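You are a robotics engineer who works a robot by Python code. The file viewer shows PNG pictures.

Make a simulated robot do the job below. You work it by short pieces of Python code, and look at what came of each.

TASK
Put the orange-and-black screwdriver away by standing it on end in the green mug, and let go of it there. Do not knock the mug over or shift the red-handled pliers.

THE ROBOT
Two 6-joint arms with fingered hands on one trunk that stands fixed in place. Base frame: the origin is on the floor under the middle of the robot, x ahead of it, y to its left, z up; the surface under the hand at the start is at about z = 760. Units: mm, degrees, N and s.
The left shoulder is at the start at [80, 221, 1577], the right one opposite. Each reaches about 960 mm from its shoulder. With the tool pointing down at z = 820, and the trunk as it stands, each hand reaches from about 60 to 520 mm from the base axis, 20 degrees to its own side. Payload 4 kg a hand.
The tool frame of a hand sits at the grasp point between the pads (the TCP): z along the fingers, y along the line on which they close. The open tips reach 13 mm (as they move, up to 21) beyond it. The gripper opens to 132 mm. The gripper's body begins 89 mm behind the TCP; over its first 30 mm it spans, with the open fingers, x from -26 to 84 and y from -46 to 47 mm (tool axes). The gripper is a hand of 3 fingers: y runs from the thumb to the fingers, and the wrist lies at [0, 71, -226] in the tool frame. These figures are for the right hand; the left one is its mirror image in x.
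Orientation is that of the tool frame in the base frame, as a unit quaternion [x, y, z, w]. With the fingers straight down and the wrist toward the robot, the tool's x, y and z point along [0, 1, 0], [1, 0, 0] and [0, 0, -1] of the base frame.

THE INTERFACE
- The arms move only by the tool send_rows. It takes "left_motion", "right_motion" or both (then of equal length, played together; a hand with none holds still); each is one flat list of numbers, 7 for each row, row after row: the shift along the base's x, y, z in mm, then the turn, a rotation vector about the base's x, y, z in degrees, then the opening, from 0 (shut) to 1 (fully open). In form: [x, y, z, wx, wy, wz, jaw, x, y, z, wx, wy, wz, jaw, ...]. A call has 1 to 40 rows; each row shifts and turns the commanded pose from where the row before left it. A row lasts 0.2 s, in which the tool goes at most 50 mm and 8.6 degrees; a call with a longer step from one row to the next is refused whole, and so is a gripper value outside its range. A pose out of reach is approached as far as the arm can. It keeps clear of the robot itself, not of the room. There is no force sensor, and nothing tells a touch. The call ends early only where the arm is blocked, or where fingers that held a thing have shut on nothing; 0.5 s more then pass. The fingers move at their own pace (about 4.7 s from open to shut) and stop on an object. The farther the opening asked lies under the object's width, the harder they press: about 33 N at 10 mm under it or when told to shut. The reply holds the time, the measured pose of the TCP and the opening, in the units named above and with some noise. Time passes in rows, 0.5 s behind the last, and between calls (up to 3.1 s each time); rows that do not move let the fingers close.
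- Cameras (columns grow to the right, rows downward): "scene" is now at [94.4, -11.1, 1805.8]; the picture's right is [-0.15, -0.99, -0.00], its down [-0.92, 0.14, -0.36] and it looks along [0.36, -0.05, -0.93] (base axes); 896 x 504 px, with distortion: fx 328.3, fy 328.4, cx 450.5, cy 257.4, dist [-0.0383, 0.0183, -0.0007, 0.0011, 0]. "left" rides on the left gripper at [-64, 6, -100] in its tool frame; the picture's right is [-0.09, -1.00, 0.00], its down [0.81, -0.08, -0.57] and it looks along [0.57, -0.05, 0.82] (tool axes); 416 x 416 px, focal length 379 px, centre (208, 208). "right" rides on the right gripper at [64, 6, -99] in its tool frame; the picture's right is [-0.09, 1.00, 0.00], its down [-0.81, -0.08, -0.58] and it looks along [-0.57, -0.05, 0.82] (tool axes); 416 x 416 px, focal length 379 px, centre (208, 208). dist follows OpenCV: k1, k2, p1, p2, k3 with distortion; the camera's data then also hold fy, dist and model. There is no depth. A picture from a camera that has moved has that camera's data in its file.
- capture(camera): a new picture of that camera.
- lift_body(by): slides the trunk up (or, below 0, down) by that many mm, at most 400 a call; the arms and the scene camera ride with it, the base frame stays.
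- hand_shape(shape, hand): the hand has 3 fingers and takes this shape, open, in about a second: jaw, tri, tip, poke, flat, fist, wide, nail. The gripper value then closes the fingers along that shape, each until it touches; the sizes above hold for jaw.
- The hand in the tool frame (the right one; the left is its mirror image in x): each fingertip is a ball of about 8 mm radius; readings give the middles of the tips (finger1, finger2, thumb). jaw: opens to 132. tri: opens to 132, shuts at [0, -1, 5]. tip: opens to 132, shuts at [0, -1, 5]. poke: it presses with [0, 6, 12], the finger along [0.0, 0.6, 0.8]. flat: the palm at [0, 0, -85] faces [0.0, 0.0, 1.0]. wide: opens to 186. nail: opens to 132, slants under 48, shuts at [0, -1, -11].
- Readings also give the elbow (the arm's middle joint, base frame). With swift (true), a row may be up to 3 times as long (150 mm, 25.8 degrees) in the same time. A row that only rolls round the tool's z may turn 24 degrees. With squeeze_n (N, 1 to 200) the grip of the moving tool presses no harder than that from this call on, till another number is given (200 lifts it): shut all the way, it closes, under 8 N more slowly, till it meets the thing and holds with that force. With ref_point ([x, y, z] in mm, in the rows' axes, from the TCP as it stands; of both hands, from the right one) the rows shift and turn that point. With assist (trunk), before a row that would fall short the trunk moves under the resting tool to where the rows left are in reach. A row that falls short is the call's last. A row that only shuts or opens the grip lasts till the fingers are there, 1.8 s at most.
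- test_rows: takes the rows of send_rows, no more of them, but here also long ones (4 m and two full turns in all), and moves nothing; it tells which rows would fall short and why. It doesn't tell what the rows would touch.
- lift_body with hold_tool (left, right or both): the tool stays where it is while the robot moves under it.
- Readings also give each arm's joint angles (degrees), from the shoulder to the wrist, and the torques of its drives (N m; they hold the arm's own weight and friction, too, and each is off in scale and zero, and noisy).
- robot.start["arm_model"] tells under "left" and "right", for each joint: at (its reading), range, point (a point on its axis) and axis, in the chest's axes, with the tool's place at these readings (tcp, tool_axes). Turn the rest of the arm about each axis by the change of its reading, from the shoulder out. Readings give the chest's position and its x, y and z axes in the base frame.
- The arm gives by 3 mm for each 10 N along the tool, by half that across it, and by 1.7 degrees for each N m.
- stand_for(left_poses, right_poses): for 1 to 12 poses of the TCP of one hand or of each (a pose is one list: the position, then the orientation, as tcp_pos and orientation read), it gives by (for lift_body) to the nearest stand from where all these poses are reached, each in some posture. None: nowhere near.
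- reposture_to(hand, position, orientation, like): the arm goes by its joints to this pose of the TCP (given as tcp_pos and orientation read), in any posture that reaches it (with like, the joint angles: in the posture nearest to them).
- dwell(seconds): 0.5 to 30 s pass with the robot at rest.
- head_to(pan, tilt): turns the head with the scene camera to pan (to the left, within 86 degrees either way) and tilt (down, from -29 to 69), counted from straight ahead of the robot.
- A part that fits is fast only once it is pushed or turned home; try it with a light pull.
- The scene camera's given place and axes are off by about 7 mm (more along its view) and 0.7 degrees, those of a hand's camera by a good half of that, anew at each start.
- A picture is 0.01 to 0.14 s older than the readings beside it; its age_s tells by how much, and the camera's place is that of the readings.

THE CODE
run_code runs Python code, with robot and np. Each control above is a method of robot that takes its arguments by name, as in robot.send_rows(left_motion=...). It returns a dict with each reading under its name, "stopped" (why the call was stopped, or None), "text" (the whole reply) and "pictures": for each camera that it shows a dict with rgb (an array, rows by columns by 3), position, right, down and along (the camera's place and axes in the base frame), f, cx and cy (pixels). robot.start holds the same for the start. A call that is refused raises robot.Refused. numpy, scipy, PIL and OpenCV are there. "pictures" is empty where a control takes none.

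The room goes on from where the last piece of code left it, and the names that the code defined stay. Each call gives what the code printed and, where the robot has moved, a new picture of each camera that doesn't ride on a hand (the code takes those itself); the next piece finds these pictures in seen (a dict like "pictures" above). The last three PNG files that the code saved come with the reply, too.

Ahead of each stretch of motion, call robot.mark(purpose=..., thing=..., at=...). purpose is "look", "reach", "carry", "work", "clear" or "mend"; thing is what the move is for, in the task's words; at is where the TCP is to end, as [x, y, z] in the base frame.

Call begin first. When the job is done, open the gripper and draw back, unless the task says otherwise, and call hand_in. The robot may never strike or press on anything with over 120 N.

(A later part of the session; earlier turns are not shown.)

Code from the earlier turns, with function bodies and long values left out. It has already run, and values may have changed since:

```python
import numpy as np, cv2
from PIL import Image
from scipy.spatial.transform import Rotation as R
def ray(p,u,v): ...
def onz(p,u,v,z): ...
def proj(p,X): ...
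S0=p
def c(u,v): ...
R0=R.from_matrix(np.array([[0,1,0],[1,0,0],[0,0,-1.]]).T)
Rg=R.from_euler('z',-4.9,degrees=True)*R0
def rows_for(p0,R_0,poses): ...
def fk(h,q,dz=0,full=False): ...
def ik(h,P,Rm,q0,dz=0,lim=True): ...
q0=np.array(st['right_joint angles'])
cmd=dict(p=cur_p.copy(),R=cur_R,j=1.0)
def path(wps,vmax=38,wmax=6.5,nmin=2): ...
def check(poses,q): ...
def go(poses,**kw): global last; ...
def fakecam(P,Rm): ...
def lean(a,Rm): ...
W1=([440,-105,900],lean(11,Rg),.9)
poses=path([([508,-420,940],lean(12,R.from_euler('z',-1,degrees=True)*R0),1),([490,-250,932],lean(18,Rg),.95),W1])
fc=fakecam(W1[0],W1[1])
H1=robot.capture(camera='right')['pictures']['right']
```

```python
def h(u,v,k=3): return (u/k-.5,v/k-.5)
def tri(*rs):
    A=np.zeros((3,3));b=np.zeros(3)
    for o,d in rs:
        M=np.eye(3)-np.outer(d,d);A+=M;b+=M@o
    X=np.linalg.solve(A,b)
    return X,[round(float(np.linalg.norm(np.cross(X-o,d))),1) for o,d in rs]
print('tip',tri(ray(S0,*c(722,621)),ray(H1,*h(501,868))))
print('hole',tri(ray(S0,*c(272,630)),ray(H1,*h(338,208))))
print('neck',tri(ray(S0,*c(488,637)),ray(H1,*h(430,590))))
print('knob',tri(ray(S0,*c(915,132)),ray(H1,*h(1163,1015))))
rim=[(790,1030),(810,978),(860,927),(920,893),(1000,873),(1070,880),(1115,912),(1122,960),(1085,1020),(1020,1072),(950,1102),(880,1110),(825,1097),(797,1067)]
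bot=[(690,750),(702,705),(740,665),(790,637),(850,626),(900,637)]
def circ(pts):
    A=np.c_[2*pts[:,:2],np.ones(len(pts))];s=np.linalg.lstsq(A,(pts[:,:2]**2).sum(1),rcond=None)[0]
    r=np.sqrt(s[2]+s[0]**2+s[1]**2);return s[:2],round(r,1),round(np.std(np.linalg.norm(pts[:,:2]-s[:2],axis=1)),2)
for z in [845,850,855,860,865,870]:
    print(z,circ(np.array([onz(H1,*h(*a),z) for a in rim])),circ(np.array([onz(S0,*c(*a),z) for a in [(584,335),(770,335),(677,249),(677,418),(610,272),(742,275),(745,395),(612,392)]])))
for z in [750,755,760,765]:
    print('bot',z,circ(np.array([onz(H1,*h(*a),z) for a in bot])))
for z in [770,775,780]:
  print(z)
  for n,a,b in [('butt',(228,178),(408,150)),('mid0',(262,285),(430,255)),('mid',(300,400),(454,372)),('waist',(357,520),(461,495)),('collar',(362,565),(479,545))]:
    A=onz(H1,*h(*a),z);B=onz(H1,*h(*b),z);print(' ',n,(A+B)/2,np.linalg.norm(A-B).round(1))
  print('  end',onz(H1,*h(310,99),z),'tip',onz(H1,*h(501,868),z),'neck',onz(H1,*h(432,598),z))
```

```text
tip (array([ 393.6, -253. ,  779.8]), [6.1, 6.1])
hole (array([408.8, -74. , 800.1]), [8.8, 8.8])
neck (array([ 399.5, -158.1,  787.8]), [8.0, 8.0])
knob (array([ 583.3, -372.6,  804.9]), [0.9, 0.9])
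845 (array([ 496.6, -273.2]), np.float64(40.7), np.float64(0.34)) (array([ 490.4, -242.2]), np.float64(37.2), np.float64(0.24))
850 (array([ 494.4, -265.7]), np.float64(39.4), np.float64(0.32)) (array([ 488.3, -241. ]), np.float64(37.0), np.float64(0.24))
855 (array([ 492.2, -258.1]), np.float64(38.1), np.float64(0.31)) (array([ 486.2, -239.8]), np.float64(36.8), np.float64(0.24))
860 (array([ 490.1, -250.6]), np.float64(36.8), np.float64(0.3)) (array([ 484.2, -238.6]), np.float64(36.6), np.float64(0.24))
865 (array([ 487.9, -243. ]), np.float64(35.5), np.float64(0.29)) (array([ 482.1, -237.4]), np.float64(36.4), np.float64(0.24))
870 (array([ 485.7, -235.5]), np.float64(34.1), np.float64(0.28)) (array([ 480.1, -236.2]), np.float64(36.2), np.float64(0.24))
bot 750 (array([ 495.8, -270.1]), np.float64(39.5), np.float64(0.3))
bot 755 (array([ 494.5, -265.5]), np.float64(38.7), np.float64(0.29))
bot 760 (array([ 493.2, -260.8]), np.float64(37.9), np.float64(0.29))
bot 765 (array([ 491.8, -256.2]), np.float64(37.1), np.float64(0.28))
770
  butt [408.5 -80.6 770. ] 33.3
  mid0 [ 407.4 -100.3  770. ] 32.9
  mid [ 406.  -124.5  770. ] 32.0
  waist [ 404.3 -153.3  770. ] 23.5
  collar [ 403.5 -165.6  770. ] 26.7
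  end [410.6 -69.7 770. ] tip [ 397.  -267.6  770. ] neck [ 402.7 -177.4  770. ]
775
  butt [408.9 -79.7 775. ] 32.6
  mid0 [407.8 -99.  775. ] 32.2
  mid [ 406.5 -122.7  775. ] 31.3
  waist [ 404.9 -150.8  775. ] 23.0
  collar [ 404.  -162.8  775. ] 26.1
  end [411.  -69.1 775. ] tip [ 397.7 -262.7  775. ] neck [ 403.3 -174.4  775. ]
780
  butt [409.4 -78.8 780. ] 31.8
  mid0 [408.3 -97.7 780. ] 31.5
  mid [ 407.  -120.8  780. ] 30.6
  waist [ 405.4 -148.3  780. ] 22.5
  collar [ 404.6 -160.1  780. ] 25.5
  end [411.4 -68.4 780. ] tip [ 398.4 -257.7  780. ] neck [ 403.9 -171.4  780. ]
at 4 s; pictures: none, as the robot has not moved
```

```python
L1=last
Rg=R.from_euler('z',-4.0,degrees=True)*R0
poses=path([([409,-113,822],Rg,.45)],vmax=14,wmax=3)
print(len(poses))
t=robot.test_rows(right_motion=rows_for(cmd['p'],cmd['R'],poses))['text'];print(t)
if t.startswith('every'):
    go(poses)
    r=robot.capture(camera='right');H2=r['pictures']['right'];L2=last
    Image.fromarray(H2['rgb']).resize((1248,1248),Image.BICUBIC).save('right.png')
    for L,H in((L1,H1),(L2,H2)):
        T=np.array(L['right_tcp_pos'])+R.from_quat(L['right_orientation']).apply(np.array(L['right_fingertips']))
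        print(T,(proj(H,T)+.5)*3)
```

```text
8
every row is in reach
right fingertips at the last pose, as now bent (base frame): [[476.0, -103.0, 817.0], [474.0, -127.0, 818.0], [338.0, -106.0, 819.0]]
stopped None
clock 5.8
left_tcp_pos [635.7, -14.5, 1072.9]
right_tcp_pos [404.9, -109.5, 824.5]
right_orientation [0.732, 0.681, 0.0, 0.001]
right_width 56.1
right_shape jaw
right_fingertips [[12.2, 36.8, 5.0], [-12.5, 35.6, 5.2], [-0.3, -36.3, 3.8]]
right_joint angles [-15.1, 10.2, 0.0, 57.8, 12.6, -105.8, 18.7]
right_joint torques [0.77, 11.07, -0.56, 5.52, 0.14, -0.46, 0.05]
right_elbow [178.9, -192.6, 1213.5]
right joints allow a turn about the tool's z of [150.0, -200.0]
chest position [4.7, -1.1, 1576.3]
[[ 505.2  -97.7  907.9]
 [ 503.  -121.   907.2]
 [ 370.4  -97.7  883.1]] [[1290.2  402.4]
 [1235.4  595.5]
 [   3.2  615.7]]
[[ 442.5 -100.   819.5]
 [ 439.5 -124.5  819.4]
 [ 368.7 -107.2  820.6]] [[973.9 419.8]
 [944.4 624.7]
 [276.  591.7]]
at 6 s; pictures: scene, right.png
```

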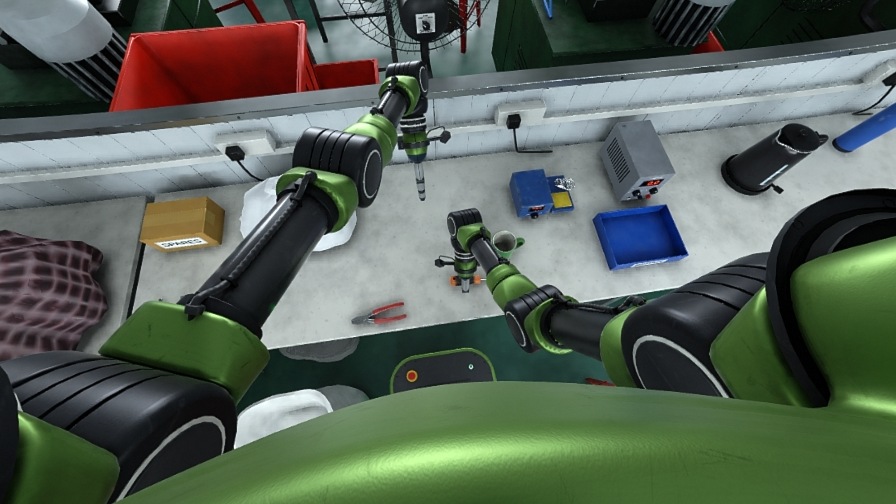

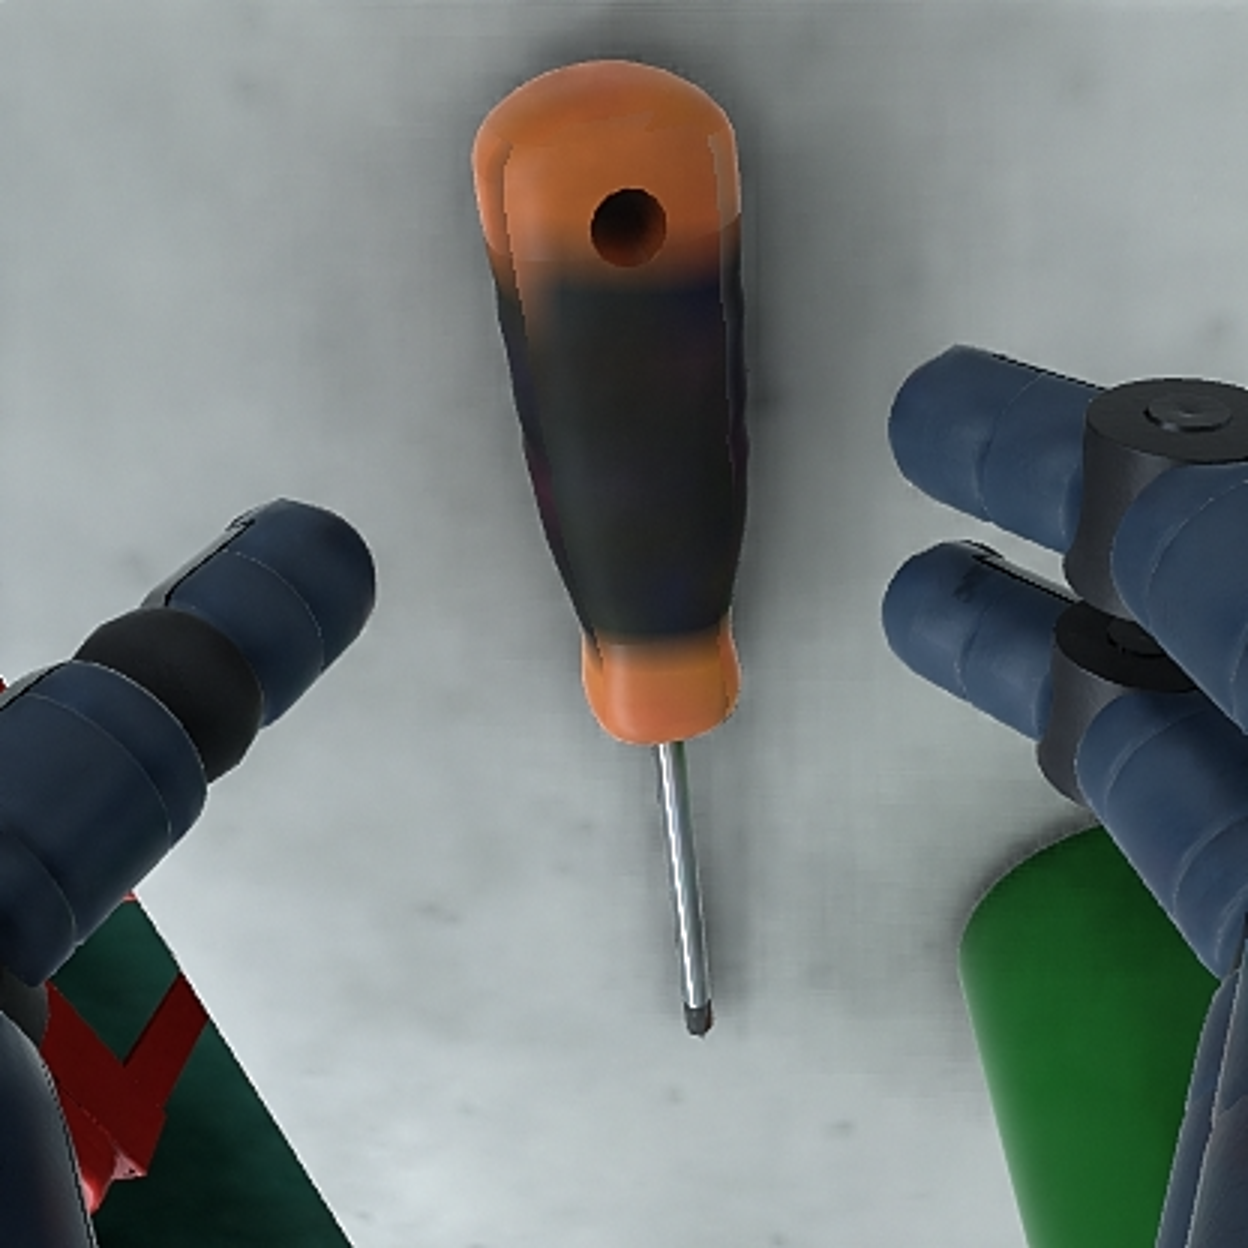

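```python
rs=[robot.capture(camera='right') for i in range(6)]
print([k for k in rs[0]])
print([r['pictures']['right']['position'] for r in rs], H2['position'])
for n,a,b in [('hole',(338,208),(628,227)),('tip',(501,868),(699,1037)),('tipdark',(496,838),(697,1003)),('spot1',(272,791),(436,911)),('spot2',(491,935),(673,1096)),('spot3',(632,942),(840,1127)),('spot4',(462,338),(768,402))]:
    print(n,tri(ray(H1,*h(*a)),ray(H2,*h(*b))))
for z in [770,775,780]:
  print(z)
  for n,a,b in [('butt',(473,165),(737,145)),('mid0',(500,320),(745,300)),('mid',(530,490),(747,470)),('waist',(582,635),(732,620)),('collar',(583,690),(740,680))]:
    A=onz(H2,*h(*a),z);B=onz(H2,*h(*b),z);print(' ',n,(A+B)/2,np.linalg.norm(A-B).round(1))
  print('  end',onz(H2,*h(605,59),z),'tip',onz(H2,*h(699,1037),z),'neck',onz(H2,*h(668,742),z))
```

```text
['stopped', 'text', 'taken', 'pictures']
[array([416.4, -47.1, 922.4]), array([416.4, -47.1, 922.4]), array([416.4, -47.1, 922.4]), array([416.4, -47.1, 922.4]), array([416.4, -47.1, 922.4]), array([416.4, -47.1, 922.4])] [416.4 -47.1 922.4]
hole (array([410.7, -85.7, 785.1]), [0.0, 0.0])
tip (array([ 395.9, -274.2,  763.4]), [0.1, 0.1])
tipdark (array([ 397. , -264.1,  761.6]), [0.3, 0.3])
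spot1 (array([ 343.5, -233.1,  753.8]), [0.1, 0.1])
spot2 (array([ 385.2, -308.2,  755.8]), [0.0, 0.0])
spot3 (array([ 426.2, -328.9,  756. ]), [0.3, 0.3])
spot4 (array([ 425.8, -121. ,  763.4]), [0.5, 0.5])
770
  butt [408.5 -80.6 770. ] 33.6
  mid0 [ 407.3 -100.8  770. ] 33.7
  mid [ 405.3 -127.   770. ] 32.7
  waist [ 404.  -154.3  770. ] 24.7
  collar [ 403.  -166.2  770. ] 26.7
  end [410.5 -69.7 770. ] tip [ 396.6 -264.8  770. ] neck [ 402.3 -179.1  770. ]
775
  butt [408.8 -79.5 775. ] 32.5
  mid0 [407.6 -99.  775. ] 32.6
  mid [ 405.7 -124.3  775. ] 31.7
  waist [ 404.4 -150.8  775. ] 23.9
  collar [ 403.4 -162.3  775. ] 25.9
  end [410.7 -69.  775. ] tip [ 397.3 -257.7  775. ] neck [ 402.7 -174.7  775. ]
780
  butt [409.  -78.4 780. ] 31.4
  mid0 [407.9 -97.3 780. ] 31.5
  mid [ 406.  -121.7  780. ] 30.6
  waist [ 404.8 -147.2  780. ] 23.1
  collar [ 403.9 -158.4  780. ] 25.0
  end [410.9 -68.3 780. ] tip [ 397.9 -250.5  780. ] neck [ 403.2 -170.4  780. ]
at 6 s; pictures: none, as the robot has not moved
```

```python
cmd['p']=np.array([405.5,-110.5,823.7])
robot.mark(purpose='reach',thing='orange-and-black screwdriver',at=[406.5,-114,774])
G=np.array([406.5,-114,774.])
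poses=path([(G,Rg,.37)],vmax=14)
poses+= [(G,Rg,0.0)]
go(poses,squeeze_n=30)
L3=last
H3=robot.capture(camera='right')['pictures']['right']
Image.fromarray(H3['rgb']).resize((1248,1248),Image.BICUBIC).save('right.png')
```

```text
stopped None
clock 8.9
left_tcp_pos [635.7, -14.4, 1073.0]
right_tcp_pos [407.8, -113.3, 773.6]
right_orientation [0.733, 0.681, 0.001, 0.004]
right_width 29.1
right_shape jaw
right_fingertips [[12.5, 21.2, 5.3], [-12.0, 20.6, 5.3], [0.3, -20.6, 1.5]]
right_joint angles [-14.5, 18.2, 0.0, 36.0, 11.8, -92.2, 15.2]
right_joint torques [1.48, 9.55, 0.08, 4.11, -0.05, -0.23, 0.12]
right_elbow [229.0, -181.1, 1234.0]
right joints allow a turn about the tool's z of [140.0, -190.0]
chest position [4.6, -0.9, 1576.3]
at 9 s; pictures: scene, right.png
```

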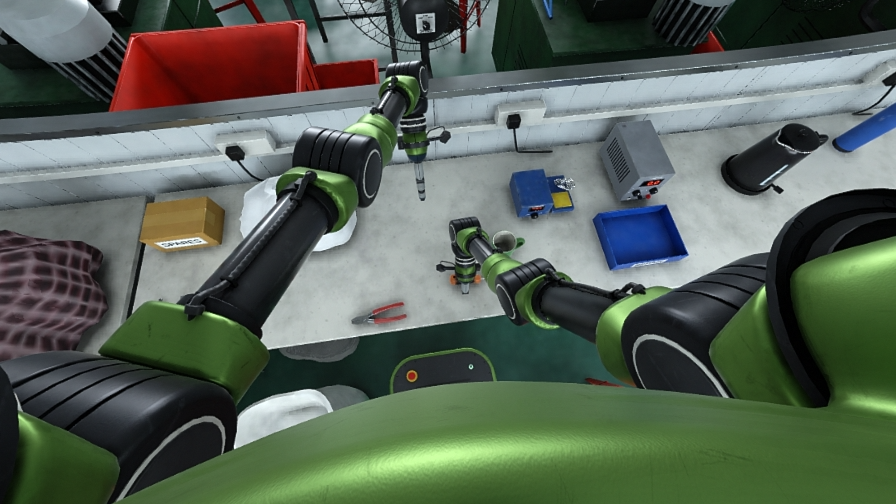

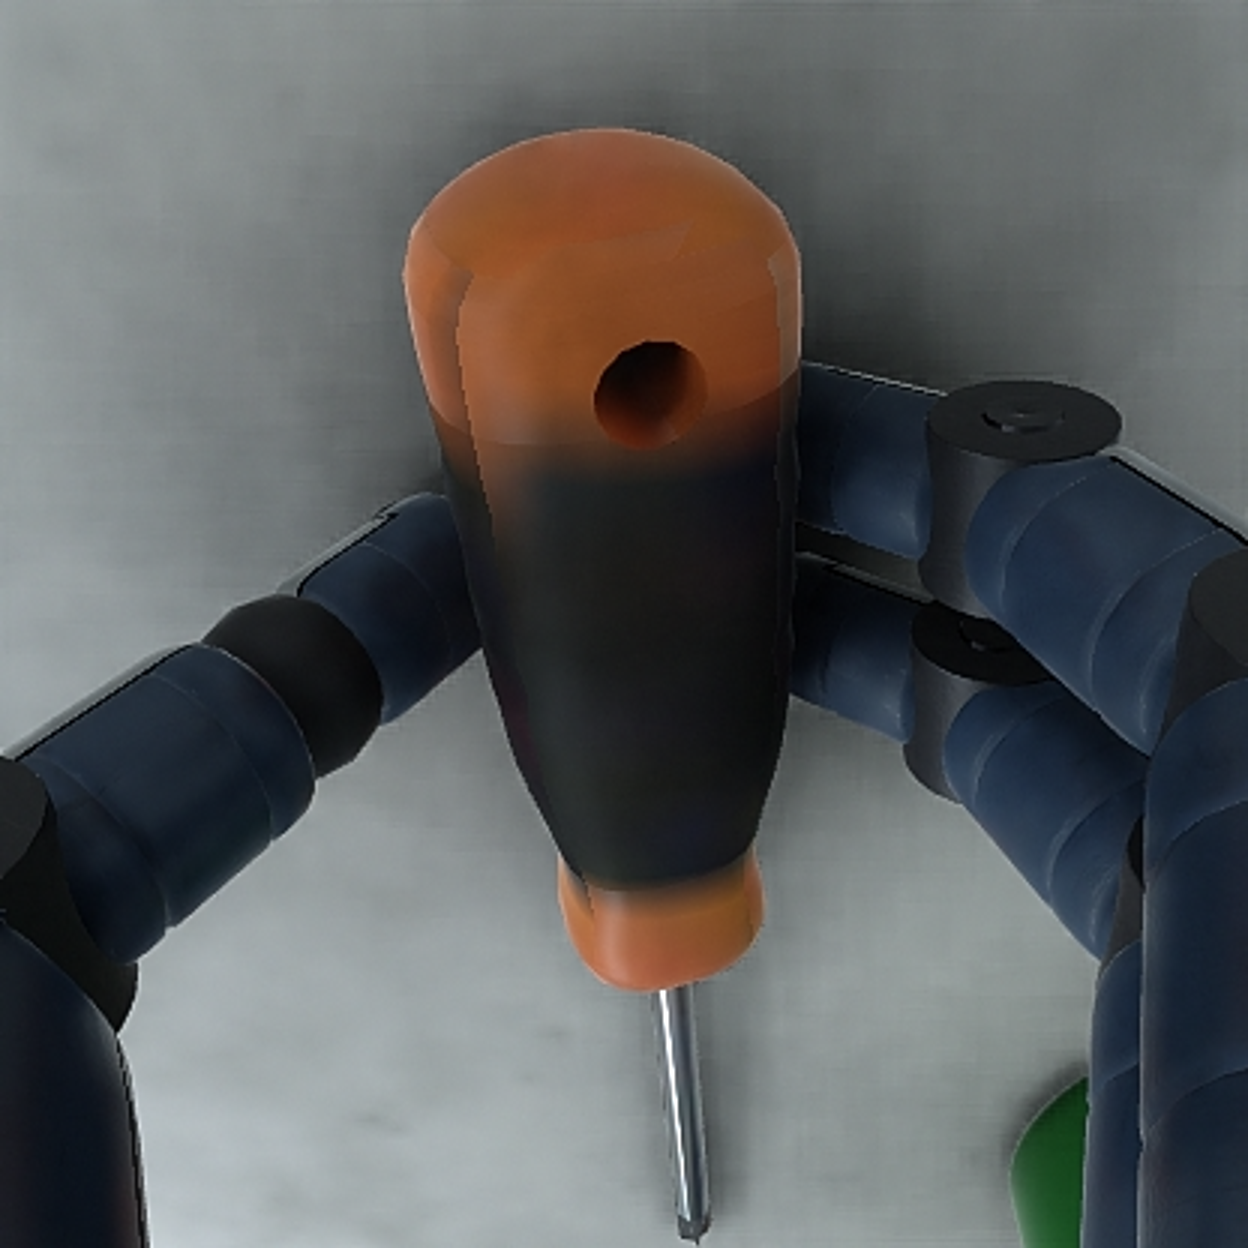

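```python
tip0=np.array([395.9,-274.2,763.4]);hole0=np.array([410.7,-85.7,785.1])
print((proj(H3,[tip0,hole0])+.5)*3, H3['position'])
P3=np.array(L3['right_tcp_pos']);R3=R.from_quat(L3['right_orientation'])
o,d=ray(H3,*h(697,1244));tip3=o+d*(tip0[1]-o[1])/d[1];print(tip3,R3.inv().apply(tip3-P3))
o,d=ray(H3,*h(651,395));hole3=o+d*(hole0[1]-o[1])/d[1];print(hole3,R3.inv().apply(hole3-P3))
tipT=R3.inv().apply(tip3-P3)
M=np.array([494,-264.]);ZR=851
q3=np.array(L3['right_joint angles'])
def Rplace(yaw,tilt): return R.from_euler('z',yaw,degrees=True)*R.from_euler('x',90-tilt,degrees=True)*R0
for yaw in [-45,-55,-65,-75]:
    Rp=Rplace(yaw,15);Rq=Rplace(yaw,22)
    u=Rp.apply([0,0,1]);u[2]=0;u/=np.linalg.norm(u)
    A=np.r_[M,ZR+25]+u*10-Rp.apply(tipT);B=np.r_[M,763]-u*10-Rq.apply(tipT)
    print(yaw,A,ik('right',A,Rp,q3,lim=False),B,ik('right',B,Rq,q3,lim=False))
```

```text
[[ 701.2 1247.9]
 [ 600.4  369.6]] [418.4 -49.7 873.8]
[ 395.2 -274.2  762.6] [-161.3   -0.9   11.6]
[414.8 -85.7 791.7] [ 28.    5.1 -18.2]
-45 [ 523.3 -236.  1034.9] (array([  32.8,    6.5,    0. ,   70.4,   70.7, -114.5,  -10.6]), np.float64(4.5427370089118917e-13)) [ 522.7 -236.6  917. ] (array([  31.8,   17.5,    0. ,   37.1,   59.1, -102.2,  -28.5]), np.float64(2.1883228065886507e-13))
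-55 [ 527.7 -241.5 1034.9] (array([  33.3,    1.1,    0. ,   76.8,   74.2, -105.9,   -6.5]), np.float64(5.157471484777736e-13)) [ 527. -242.  917.] (array([ 32.2,  10.2,   0. ,  48. ,  65.6, -96.8, -21.6]), np.float64(2.900106768260896e-13))
-65 [ 531.1 -247.7 1034.9] (array([ 32.8,  -4.1,   0. ,  82.5,  76.9, -96.1,  -3.5]), np.float64(7.063818314345367e-13)) [ 530.3 -248.   917. ] (array([ 31.7,   4.1,   0. ,  55.9,  71.2, -89.1, -16.5]), np.float64(4.442633358783755e-13))
-75 [ 533.4 -254.3 1034.9] (array([ 31.2,  -9. ,   0. ,  87.2,  79.3, -85. ,  -1.2]), np.float64(2.404976807159621e-13)) [ 532.5 -254.6  917. ] (array([ 30.1,  -1.1,   0. ,  62. ,  76.6, -79.7, -12.9]), np.float64(2.3023217330643405e-12))
at 9 s; pictures: none, as the robot has not moved
```

```python
YAW=-60
Rp=Rplace(YAW,17)
u=Rp.apply([0,0,1]);u[2]=0;u/=np.linalg.norm(u)
A=np.r_[M,ZR+28]-u*5-Rp.apply(tipT)
def mixR(a,b,f): return R.from_rotvec((b*a.inv()).as_rotvec()*f)*a
poses=path([([408,-114,825],lean(2,Rg),0),([432,-130,915],lean(8,mixR(Rg,Rp,.27)),0),([480,-180,1005],lean(5,mixR(Rg,Rp,.68)),0),(A,Rp,0)],vmax=26,wmax=6)
q=q3
for P,Rm,j in poses:
    q,e=ik('right',P,Rm,q,lim=False);t=P+Rm.apply(tipT)
    print(np.round(P),q,'tip',t,'d mug',np.linalg.norm(t[:2]-M).round(),'cam',P+Rm.apply([75,6,-100]))
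print(robot.test_rows(right_motion=rows_for(cmd['p'],cmd['R'],poses))['text'])
```

```text
[ 407. -114.  781.] [-14.4  17.4   0.   38.5  11.7 -94.2  15.2] tip [ 394.4 -274.9  769.3] d mug 100.0 cam [417.6 -39.6 880.9]
[ 407. -114.  801.] [-14.4  13.3   0.   49.   11.8 -99.9  16.5] tip [ 395.  -274.9  789.3] d mug 100.0 cam [416.9 -39.6 901.2]
[ 408. -114.  826.] [ -14.6    9.5    0.    59.3   11.8 -104.9   17.8] tip [ 396.3 -274.9  813.5] d mug 98.0 cam [415.7 -39.6 925.9]
[ 411. -115.  847.] [ -13.7    5.9    0.    68.4   12.8 -107.6   18.2] tip [ 396.9 -275.5  830.4] d mug 98.0 cam [415.1 -43.7 950.1]
[ 416. -118.  868.] [ -11.1    1.9    0.    76.9   15.3 -107.8   17.2] tip [ 396.8 -276.2  838.9] d mug 98.0 cam [415.6 -54.  975.3]
[ 422. -122.  887.] [  -7.4   -1.6    0.    84.    19.  -106.5   15.4] tip [ 397.5 -276.   842.4] d mug 97.0 cam [416.4 -67.9 999.6]
[ 428. -127.  905.] [  -3.3   -4.5    0.    89.1   23.2 -105.    13.1] tip [ 399.6 -274.5  844.7] d mug 95.0 cam [ 417.6  -82.9 1021.7]
[ 435. -132.  923.] [   0.4   -6.2    0.    92.6   27.1 -104.3   11.3] tip [ 402.9 -272.7  848.9] d mug 92.0 cam [ 419.8  -96.8 1041.6]
[ 442. -138.  940.] [   4.2   -7.3    0.    95.1   31.3 -104.1    9.4] tip [ 407.3 -270.9  853.8] d mug 87.0 cam [ 423.  -111.9 1060.7]
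[ 450. -146.  957.] [   8.3   -8.     0.    96.7   35.9 -104.2    7.6] tip [ 413.  -269.   858.6] d mug 81.0 cam [ 426.9 -128.6 1078.7]
[ 458. -155.  973.] [  12.3   -8.2    0.    97.4   40.7 -104.4    6. ] tip [ 419.8 -266.9  863.1] d mug 74.0 cam [ 431.1 -146.4 1094.9]
[ 467. -164.  987.] [  16.1   -8.1    0.    97.3   45.6 -104.6    4.5] tip [ 427.5 -264.6  867. ] d mug 67.0 cam [ 435.5 -165.  1108.6]
[ 476. -174. 1000.] [  19.7   -7.7    0.    96.4   50.5 -104.5    3.2] tip [ 435.9 -262.4  869.9] d mug 58.0 cam [ 439.7 -183.9 1119.3]
[ 484. -186. 1010.] [  23.    -7.3    0.    94.7   55.3 -104.2    1.9] tip [ 445.  -260.5  871.6] d mug 49.0 cam [ 443.6 -203.  1126.7]
[ 493. -199. 1018.] [  26.2   -6.5    0.    92.5   60.  -103.8    0.7] tip [ 454.9 -260.1  873.4] d mug 39.0 cam [ 447.6 -223.5 1132.2]
[ 502. -214. 1026.] [  29.1   -5.4    0.    89.8   64.8 -103.5   -0.4] tip [ 465.6 -261.1  875.5] d mug 29.0 cam [ 451.8 -245.4 1136.1]
[ 512. -231. 1032.] [  31.8   -4.1    0.    86.4   69.5 -103.1   -1.4] tip [ 477.2 -263.3  877.4] d mug 17.0 cam [ 456.1 -268.1 1138. ]
[ 519. -245. 1036.] [  33.7   -3.     0.    83.5   73.  -102.7   -2.2] tip [ 486.5 -265.6  878.7] d mug 8.0 cam [ 459.4 -285.5 1138. ]
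[ 521. -249. 1037.] [  34.2   -2.5    0.    82.4   74.2 -102.5   -2.5] tip [ 489.7 -266.5  879. ] d mug 5.0 cam [ 460.5 -291.3 1137.7]
every row is in reach
right fingertips at the last pose, as now bent (base frame): [[540.0, -263.0, 1046.0], [534.0, -266.0, 1023.0], [514.0, -230.0, 1036.0]]
at 9 s; pictures: scene
```

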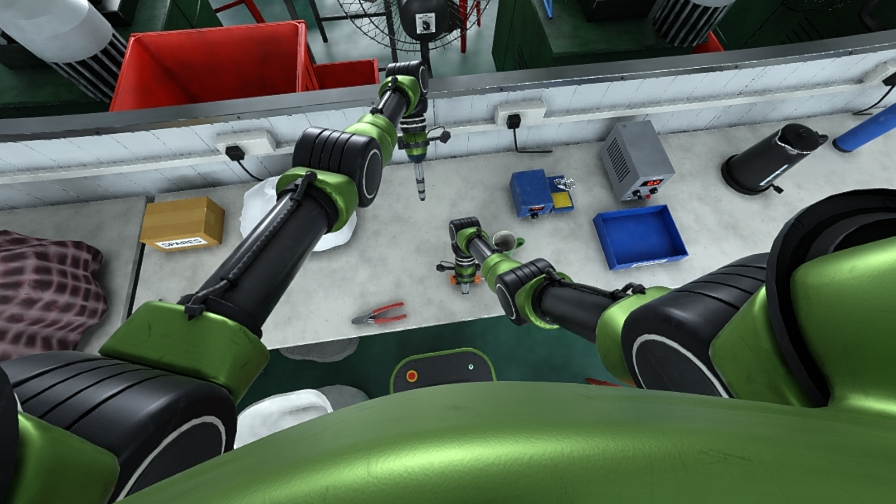

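```python
poses=path([([408,-114,825],lean(2,Rg),0),([432,-130,922],lean(8,mixR(Rg,Rp,.27)),0),([480,-180,1016],lean(5,mixR(Rg,Rp,.68)),0),(A,Rp,0)],vmax=26,wmax=6)
t=robot.test_rows(right_motion=rows_for(cmd['p'],cmd['R'],poses))['text'];print(t)
if t.startswith('every'):
    robot.mark(purpose='carry',thing='orange-and-black screwdriver into the green mug',at=[535,-241,915])
    go(poses);L4=last
    H4=robot.capture(camera='right')['pictures']['right']
    Image.fromarray(H4['rgb']).resize((1248,1248),Image.BICUBIC).save('right.png')
    S4=robot.capture(camera='scene')['pictures']['scene']
    Image.fromarray(S4['rgb']).crop((440,170,580,280)).resize((1120,880),Image.LANCZOS).save('a.png')
```

```text
every row is in reach
right fingertips at the last pose, as now bent (base frame): [[540.0, -263.0, 1046.0], [534.0, -266.0, 1023.0], [514.0, -230.0, 1036.0]]
stopped None
clock 13.9
left_tcp_pos [635.2, -16.5, 1074.0]
right_tcp_pos [522.1, -250.2, 1036.0]
right_orientation [0.778, 0.207, 0.573, -0.152]
right_width 28.7
right_shape jaw
right_fingertips [[11.8, 19.9, 4.2], [-12.0, 20.6, 5.3], [-0.4, -20.9, 2.4]]
right_joint angles [34.3, -3.0, 0.0, 83.3, 73.9, -102.4, -2.2]
right_joint torques [0.91, 6.81, -0.41, 7.41, 1.02, -0.08, -0.15]
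right_elbow [92.8, -228.6, 1200.5]
right joints allow a turn about the tool's z of [170.0, -170.0]
chest position [4.7, -1.6, 1577.3]
at 14 s; pictures: scene, right.png, a.png
```

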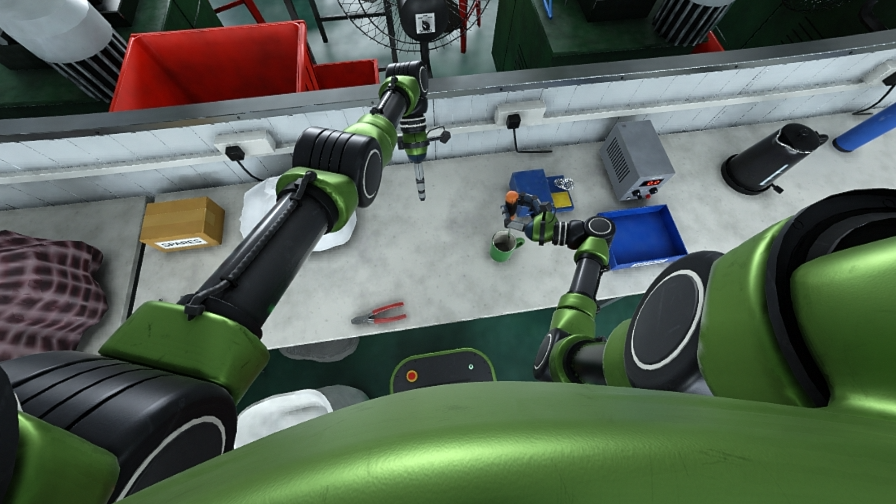

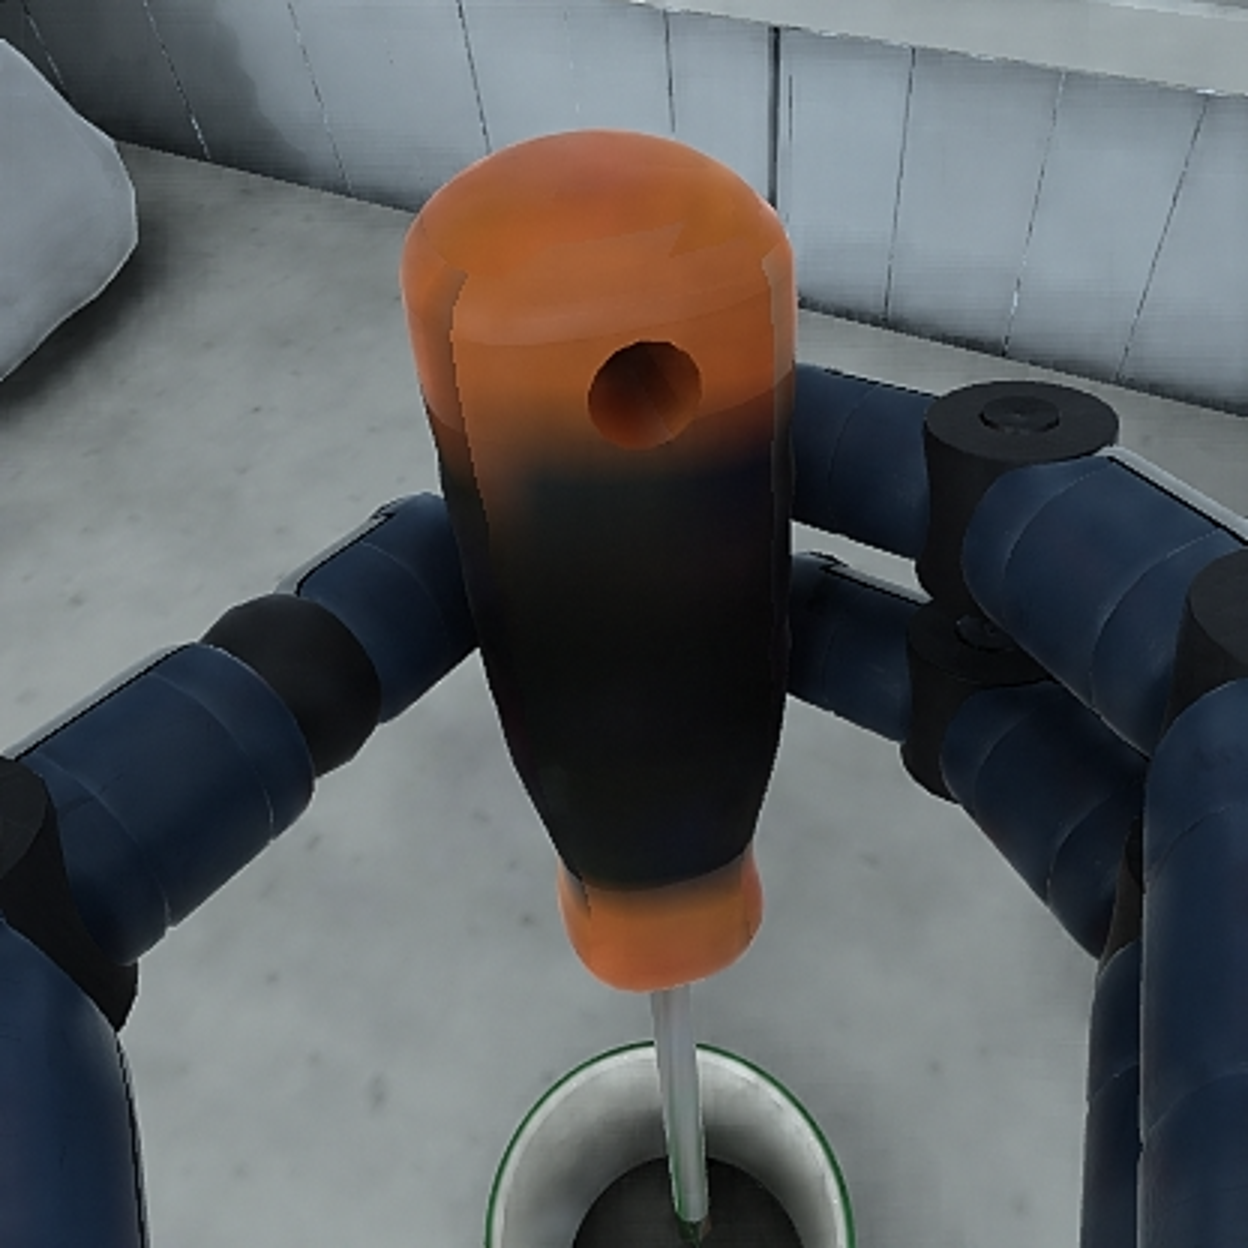

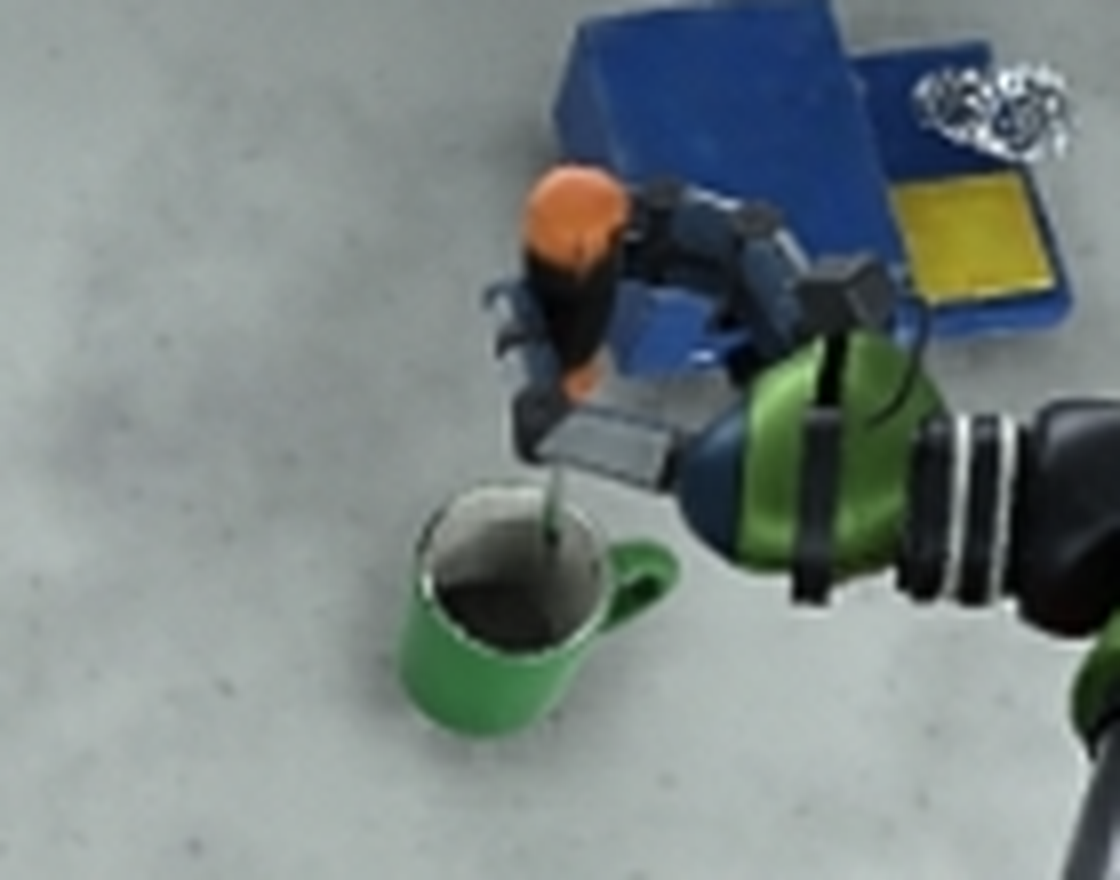

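```python
rim4=[(486,1240),(496,1175),(530,1110),(580,1066),(640,1043),(720,1047),(780,1080),(825,1135),(850,1200),(856,1240)]
fl4=[(573,1245),(590,1208),(620,1176),(660,1159),(720,1162),(760,1183),(790,1215),(804,1245)]
for z in [845,850,855,860]:
    print(z,circ(np.array([onz(H4,*h(*a),z) for a in rim4])),circ(np.array([onz(H1,*h(*a),z) for a in rim])))
for z in [755,760,765,770,780]:
    print('floor',z,circ(np.array([onz(H4,*h(*a),z) for a in fl4])))
P4=np.array(L4['right_tcp_pos']);R4=R.from_quat(L4['right_orientation'])
tip4=P4+R4.apply(tipT);print(tip4)
def c4(u,v): return (440+u/8-0.5,170+v/8-0.5)
print(onz(S4,*c4(549,546),tip4[2]),onz(S4,*c4(516,573),853))
im=H4['rgb'][330:416,150:300].astype(float);im=(255*(im/255)**.55).astype(np.uint8)
Image.fromarray(im).resize((1200,688),Image.BICUBIC).save('a.png')
```

```text
845 (array([ 495.6, -257.7]), np.float64(41.1), np.float64(0.13)) (array([ 496.6, -273.2]), np.float64(40.7), np.float64(0.34))
850 (array([ 495. , -258.4]), np.float64(40.4), np.float64(0.13)) (array([ 494.4, -265.7]), np.float64(39.4), np.float64(0.32))
855 (array([ 494.3, -259. ]), np.float64(39.7), np.float64(0.13)) (array([ 492.2, -258.1]), np.float64(38.1), np.float64(0.31))
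860 (array([ 493.7, -259.7]), np.float64(39.0), np.float64(0.12)) (array([ 490.1, -250.6]), np.float64(36.8), np.float64(0.3))
floor 755 (array([ 495. , -258.6]), np.float64(35.7), np.float64(0.23))
floor 760 (array([ 494.5, -259.1]), np.float64(35.2), np.float64(0.23))
floor 765 (array([ 494. , -259.6]), np.float64(34.7), np.float64(0.22))
floor 770 (array([ 493.6, -260.1]), np.float64(34.2), np.float64(0.22))
floor 780 (array([ 492.6, -261. ]), np.float64(33.3), np.float64(0.21))
[ 489.8 -267.8  878.5]
[ 485.4 -248.6  878.5] [ 486.6 -239.7  853. ]
at 14 s; pictures: a.png
```

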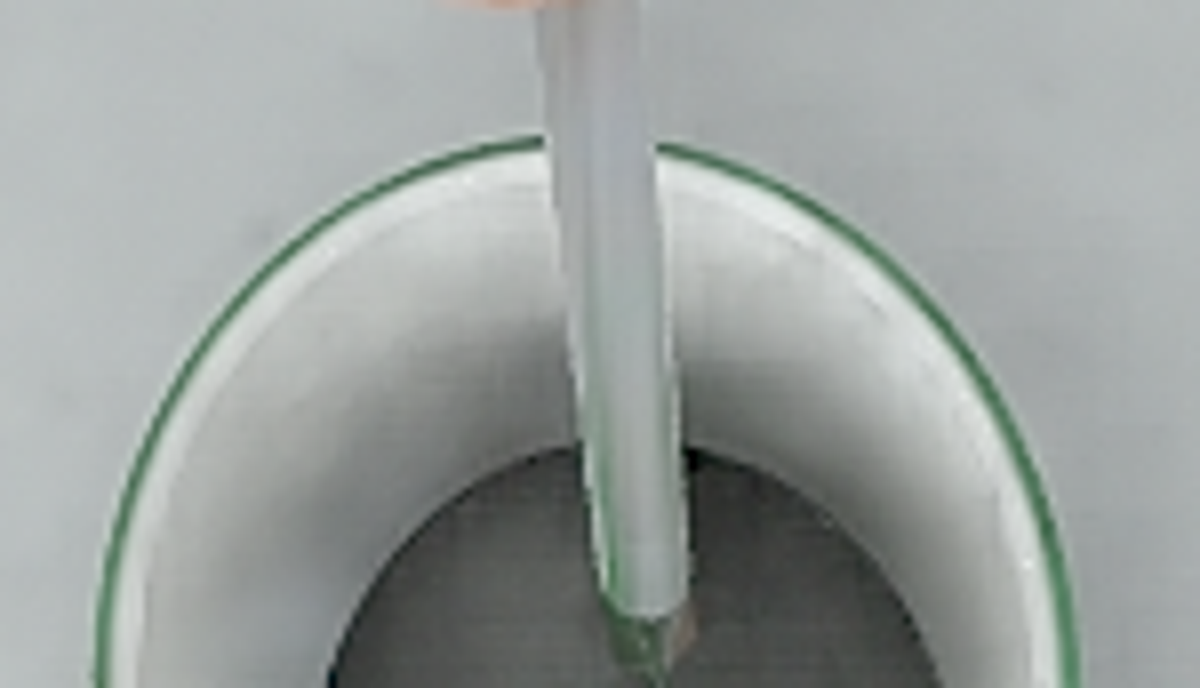

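```python
M=np.array([494,-259.]);ZR=854
Rq=Rplace(YAW,25)
B=np.r_[M,763.5]-u*12-Rq.apply(tipT)
poses=path([(B+[0,0,10],Rq,0)],vmax=18)
poses+=[(B+[0,0,5.5],Rq,0),(B+[0,0,2],Rq,0),(B,Rq,0)]
for P,Rm,j in poses: print(P,P+Rm.apply(tipT))
t=robot.test_rows(right_motion=rows_for(cmd['p'],cmd['R'],poses))['text'];print(t)
if t.startswith('every'):
    robot.mark(purpose='carry',thing='orange-and-black screwdriver into the green mug',at=[float(x) for x in B])
    go(poses);L5=last
    H5=robot.capture(camera='right')['pictures']['right']
    Image.fromarray(H5['rgb']).resize((1248,1248),Image.BICUBIC).save('right.png')
    S5=robot.capture(camera='scene')['pictures']['scene']
    Image.fromarray(S5['rgb']).crop((440,170,580,280)).resize((1120,880),Image.LANCZOS).save('a.png')
    print(np.array(L5['right_tcp_pos'])+R.from_quat(L5['right_orientation']).apply(tipT))
```

```text
[ 521.8 -248.7 1032. ] [ 489.4 -266.4  874.5]
[ 523.4 -247.2 1018. ] [ 488.6 -266.3  861.2]
[ 525.5 -245.1  999.3] [ 487.6 -266.   843.5]
[ 527.6 -243.1  980.7] [ 486.5 -265.8  825.9]
[ 529.7 -241.   962. ] [ 485.5 -265.6  808.3]
[ 531.9 -239.   943.3] [ 484.6 -265.3  790.9]
[ 533.4 -237.4  929.3] [ 483.8 -265.1  777.8]
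[ 534.  -236.9  924.6] [ 483.6 -265.   773.5]
[ 534.  -236.9  920.1] [ 483.6 -265.   769. ]
[ 534.  -236.9  916.6] [ 483.6 -265.   765.5]
[ 534.  -236.9  914.6] [ 483.6 -265.   763.5]
every row is in reach
right fingertips at the last pose, as now bent (base frame): [[553.0, -250.0, 923.0], [545.0, -255.0, 901.0], [527.0, -218.0, 913.0]]
stopped None
clock 16.5
left_tcp_pos [635.1, -16.2, 1074.0]
right_tcp_pos [535.6, -236.2, 914.1]
right_orientation [0.815, 0.218, 0.519, -0.138]
right_width 28.4
right_shape jaw
right_fingertips [[11.8, 19.9, 4.2], [-12.0, 19.0, 4.0], [0.3, -22.1, 2.9]]
right_joint angles [29.8, 5.7, 0.0, 55.9, 67.5, -91.4, -14.2]
right_joint torques [1.42, 7.72, -0.17, 4.78, 0.33, -0.3, 0.09]
right_elbow [145.1, -256.0, 1206.9]
right joints allow a turn about the tool's z of [160.0, -160.0]
chest position [4.7, -1.2, 1577.4]
[ 485.2 -264.4  763. ]
at 16 s; pictures: scene, right.png, a.png
```

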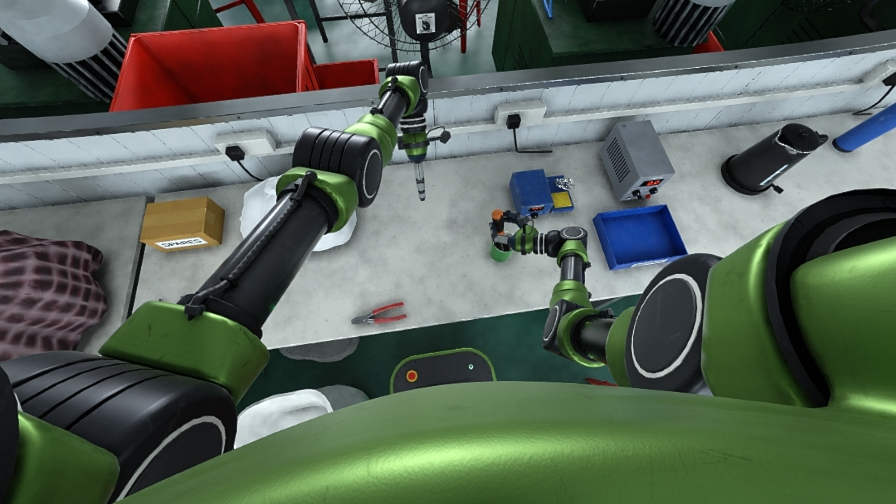

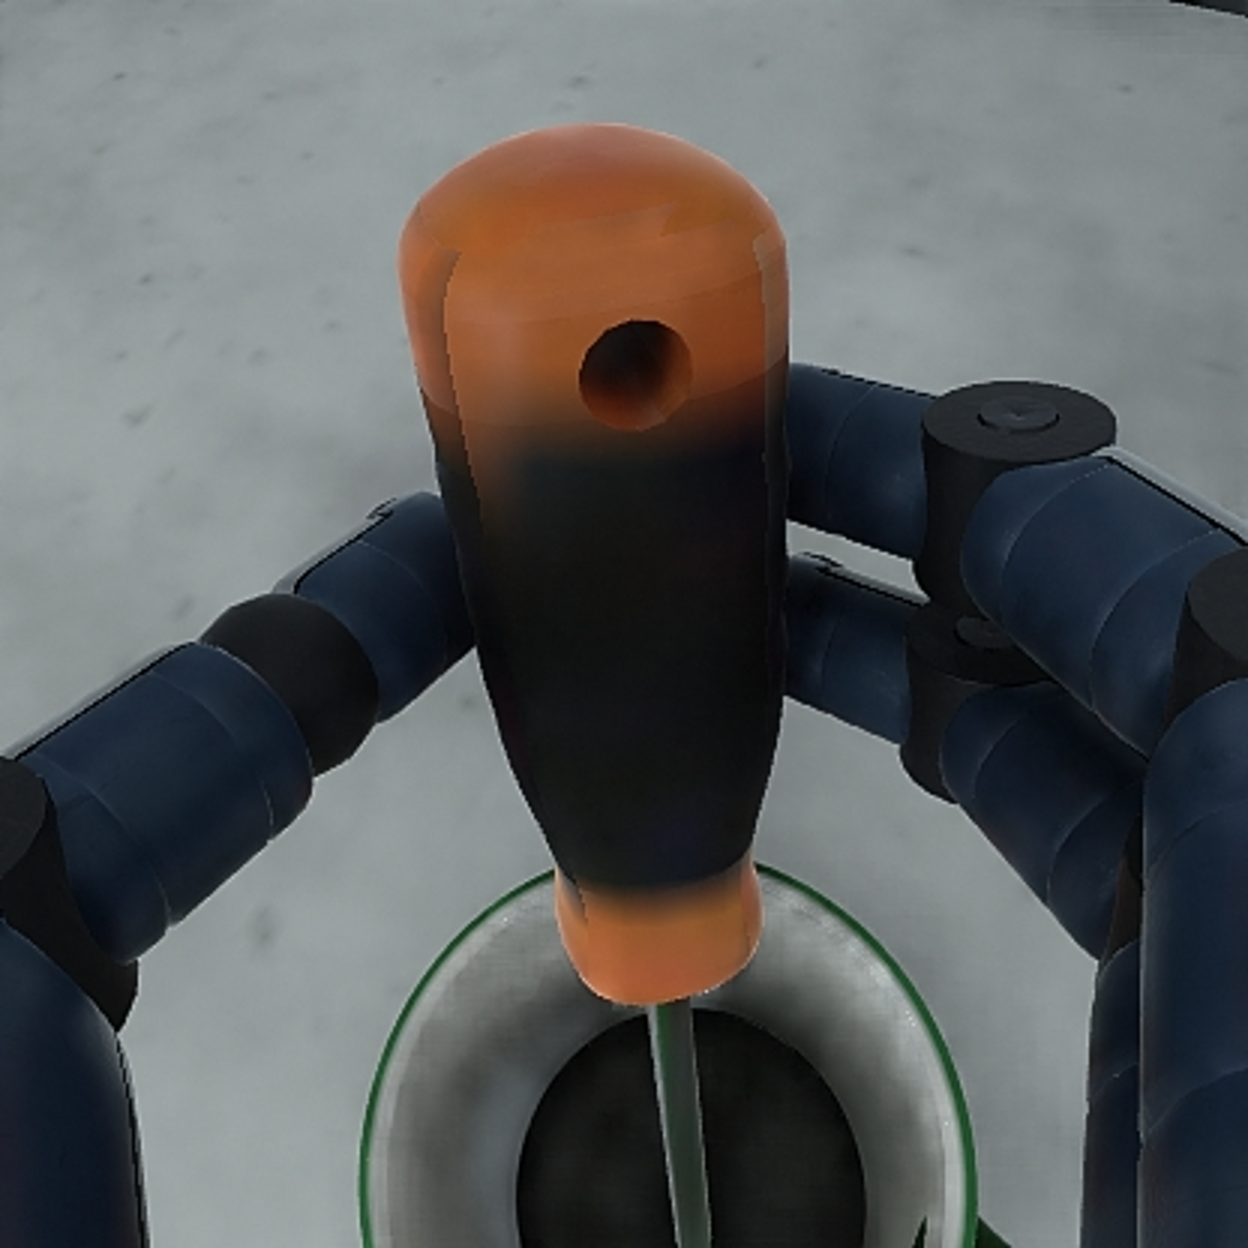

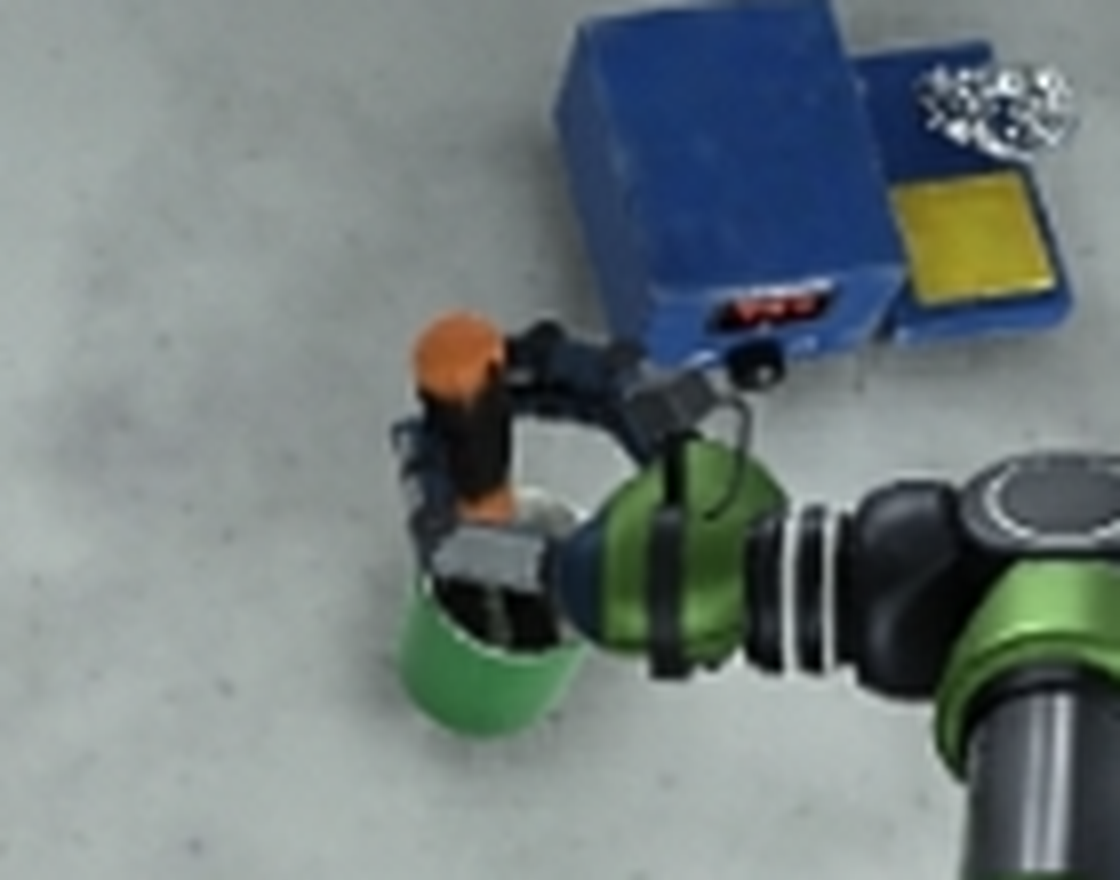

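```python
rim5=[(360,1190),(370,1090),(410,995),(470,922),(545,873),(765,866),(850,917),(915,995),(962,1095),(978,1200)]
fl5=[(516,1200),(528,1120),(565,1058),(620,1020),(730,1013),(795,1048),(845,1115),(866,1200)]
cm=circ(np.array([onz(H5,*h(*a),854) for a in rim5]));print(cm)
for z in [760,765,770]: print('floor',z,circ(np.array([onz(H5,*h(*a),z) for a in fl5])))
if np.linalg.norm(cm[0]-M)<4:
    robot.mark(purpose='clear',thing='orange-and-black screwdriver',at=[float(x) for x in B])
    go([(B,Rq,j) for j in (.22,.26,.31,.37,.44,.5)])
    H6=robot.capture(camera='right')['pictures']['right']
    Image.fromarray(H6['rgb']).resize((1248,1248),Image.BICUBIC).save('right.png')
    S6=robot.capture(camera='scene')['pictures']['scene']
    Image.fromarray(S6['rgb']).crop((440,170,580,280)).resize((1120,880),Image.LANCZOS).save('a.png')
```

```text
(array([ 493.5, -258.1]), np.float64(39.5), np.float64(0.21))
floor 760 (array([ 494.2, -258. ]), np.float64(35.1), np.float64(0.21))
floor 765 (array([ 494. , -258.3]), np.float64(34.4), np.float64(0.2))
floor 770 (array([ 493.8, -258.6]), np.float64(33.7), np.float64(0.2))
stopped None
clock 18.8
left_tcp_pos [635.3, -16.5, 1074.0]
right_tcp_pos [535.4, -236.4, 913.7]
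right_orientation [0.815, 0.218, 0.519, -0.139]
right_width 64.7
right_shape jaw
right_fingertips [[11.9, 39.9, 5.0], [-12.1, 41.0, 4.7], [0.2, -42.4, 2.7]]
right_joint angles [29.8, 5.7, 0.0, 55.8, 67.5, -91.4, -14.2]
right_joint torques [1.24, 9.16, -0.04, 5.8, 0.77, -0.34, -0.04]
right_elbow [145.1, -256.0, 1206.9]
right joints allow a turn about the tool's z of [160.0, -160.0]
chest position [4.9, -1.6, 1577.3]
at 19 s; pictures: scene, right.png, a.png
```

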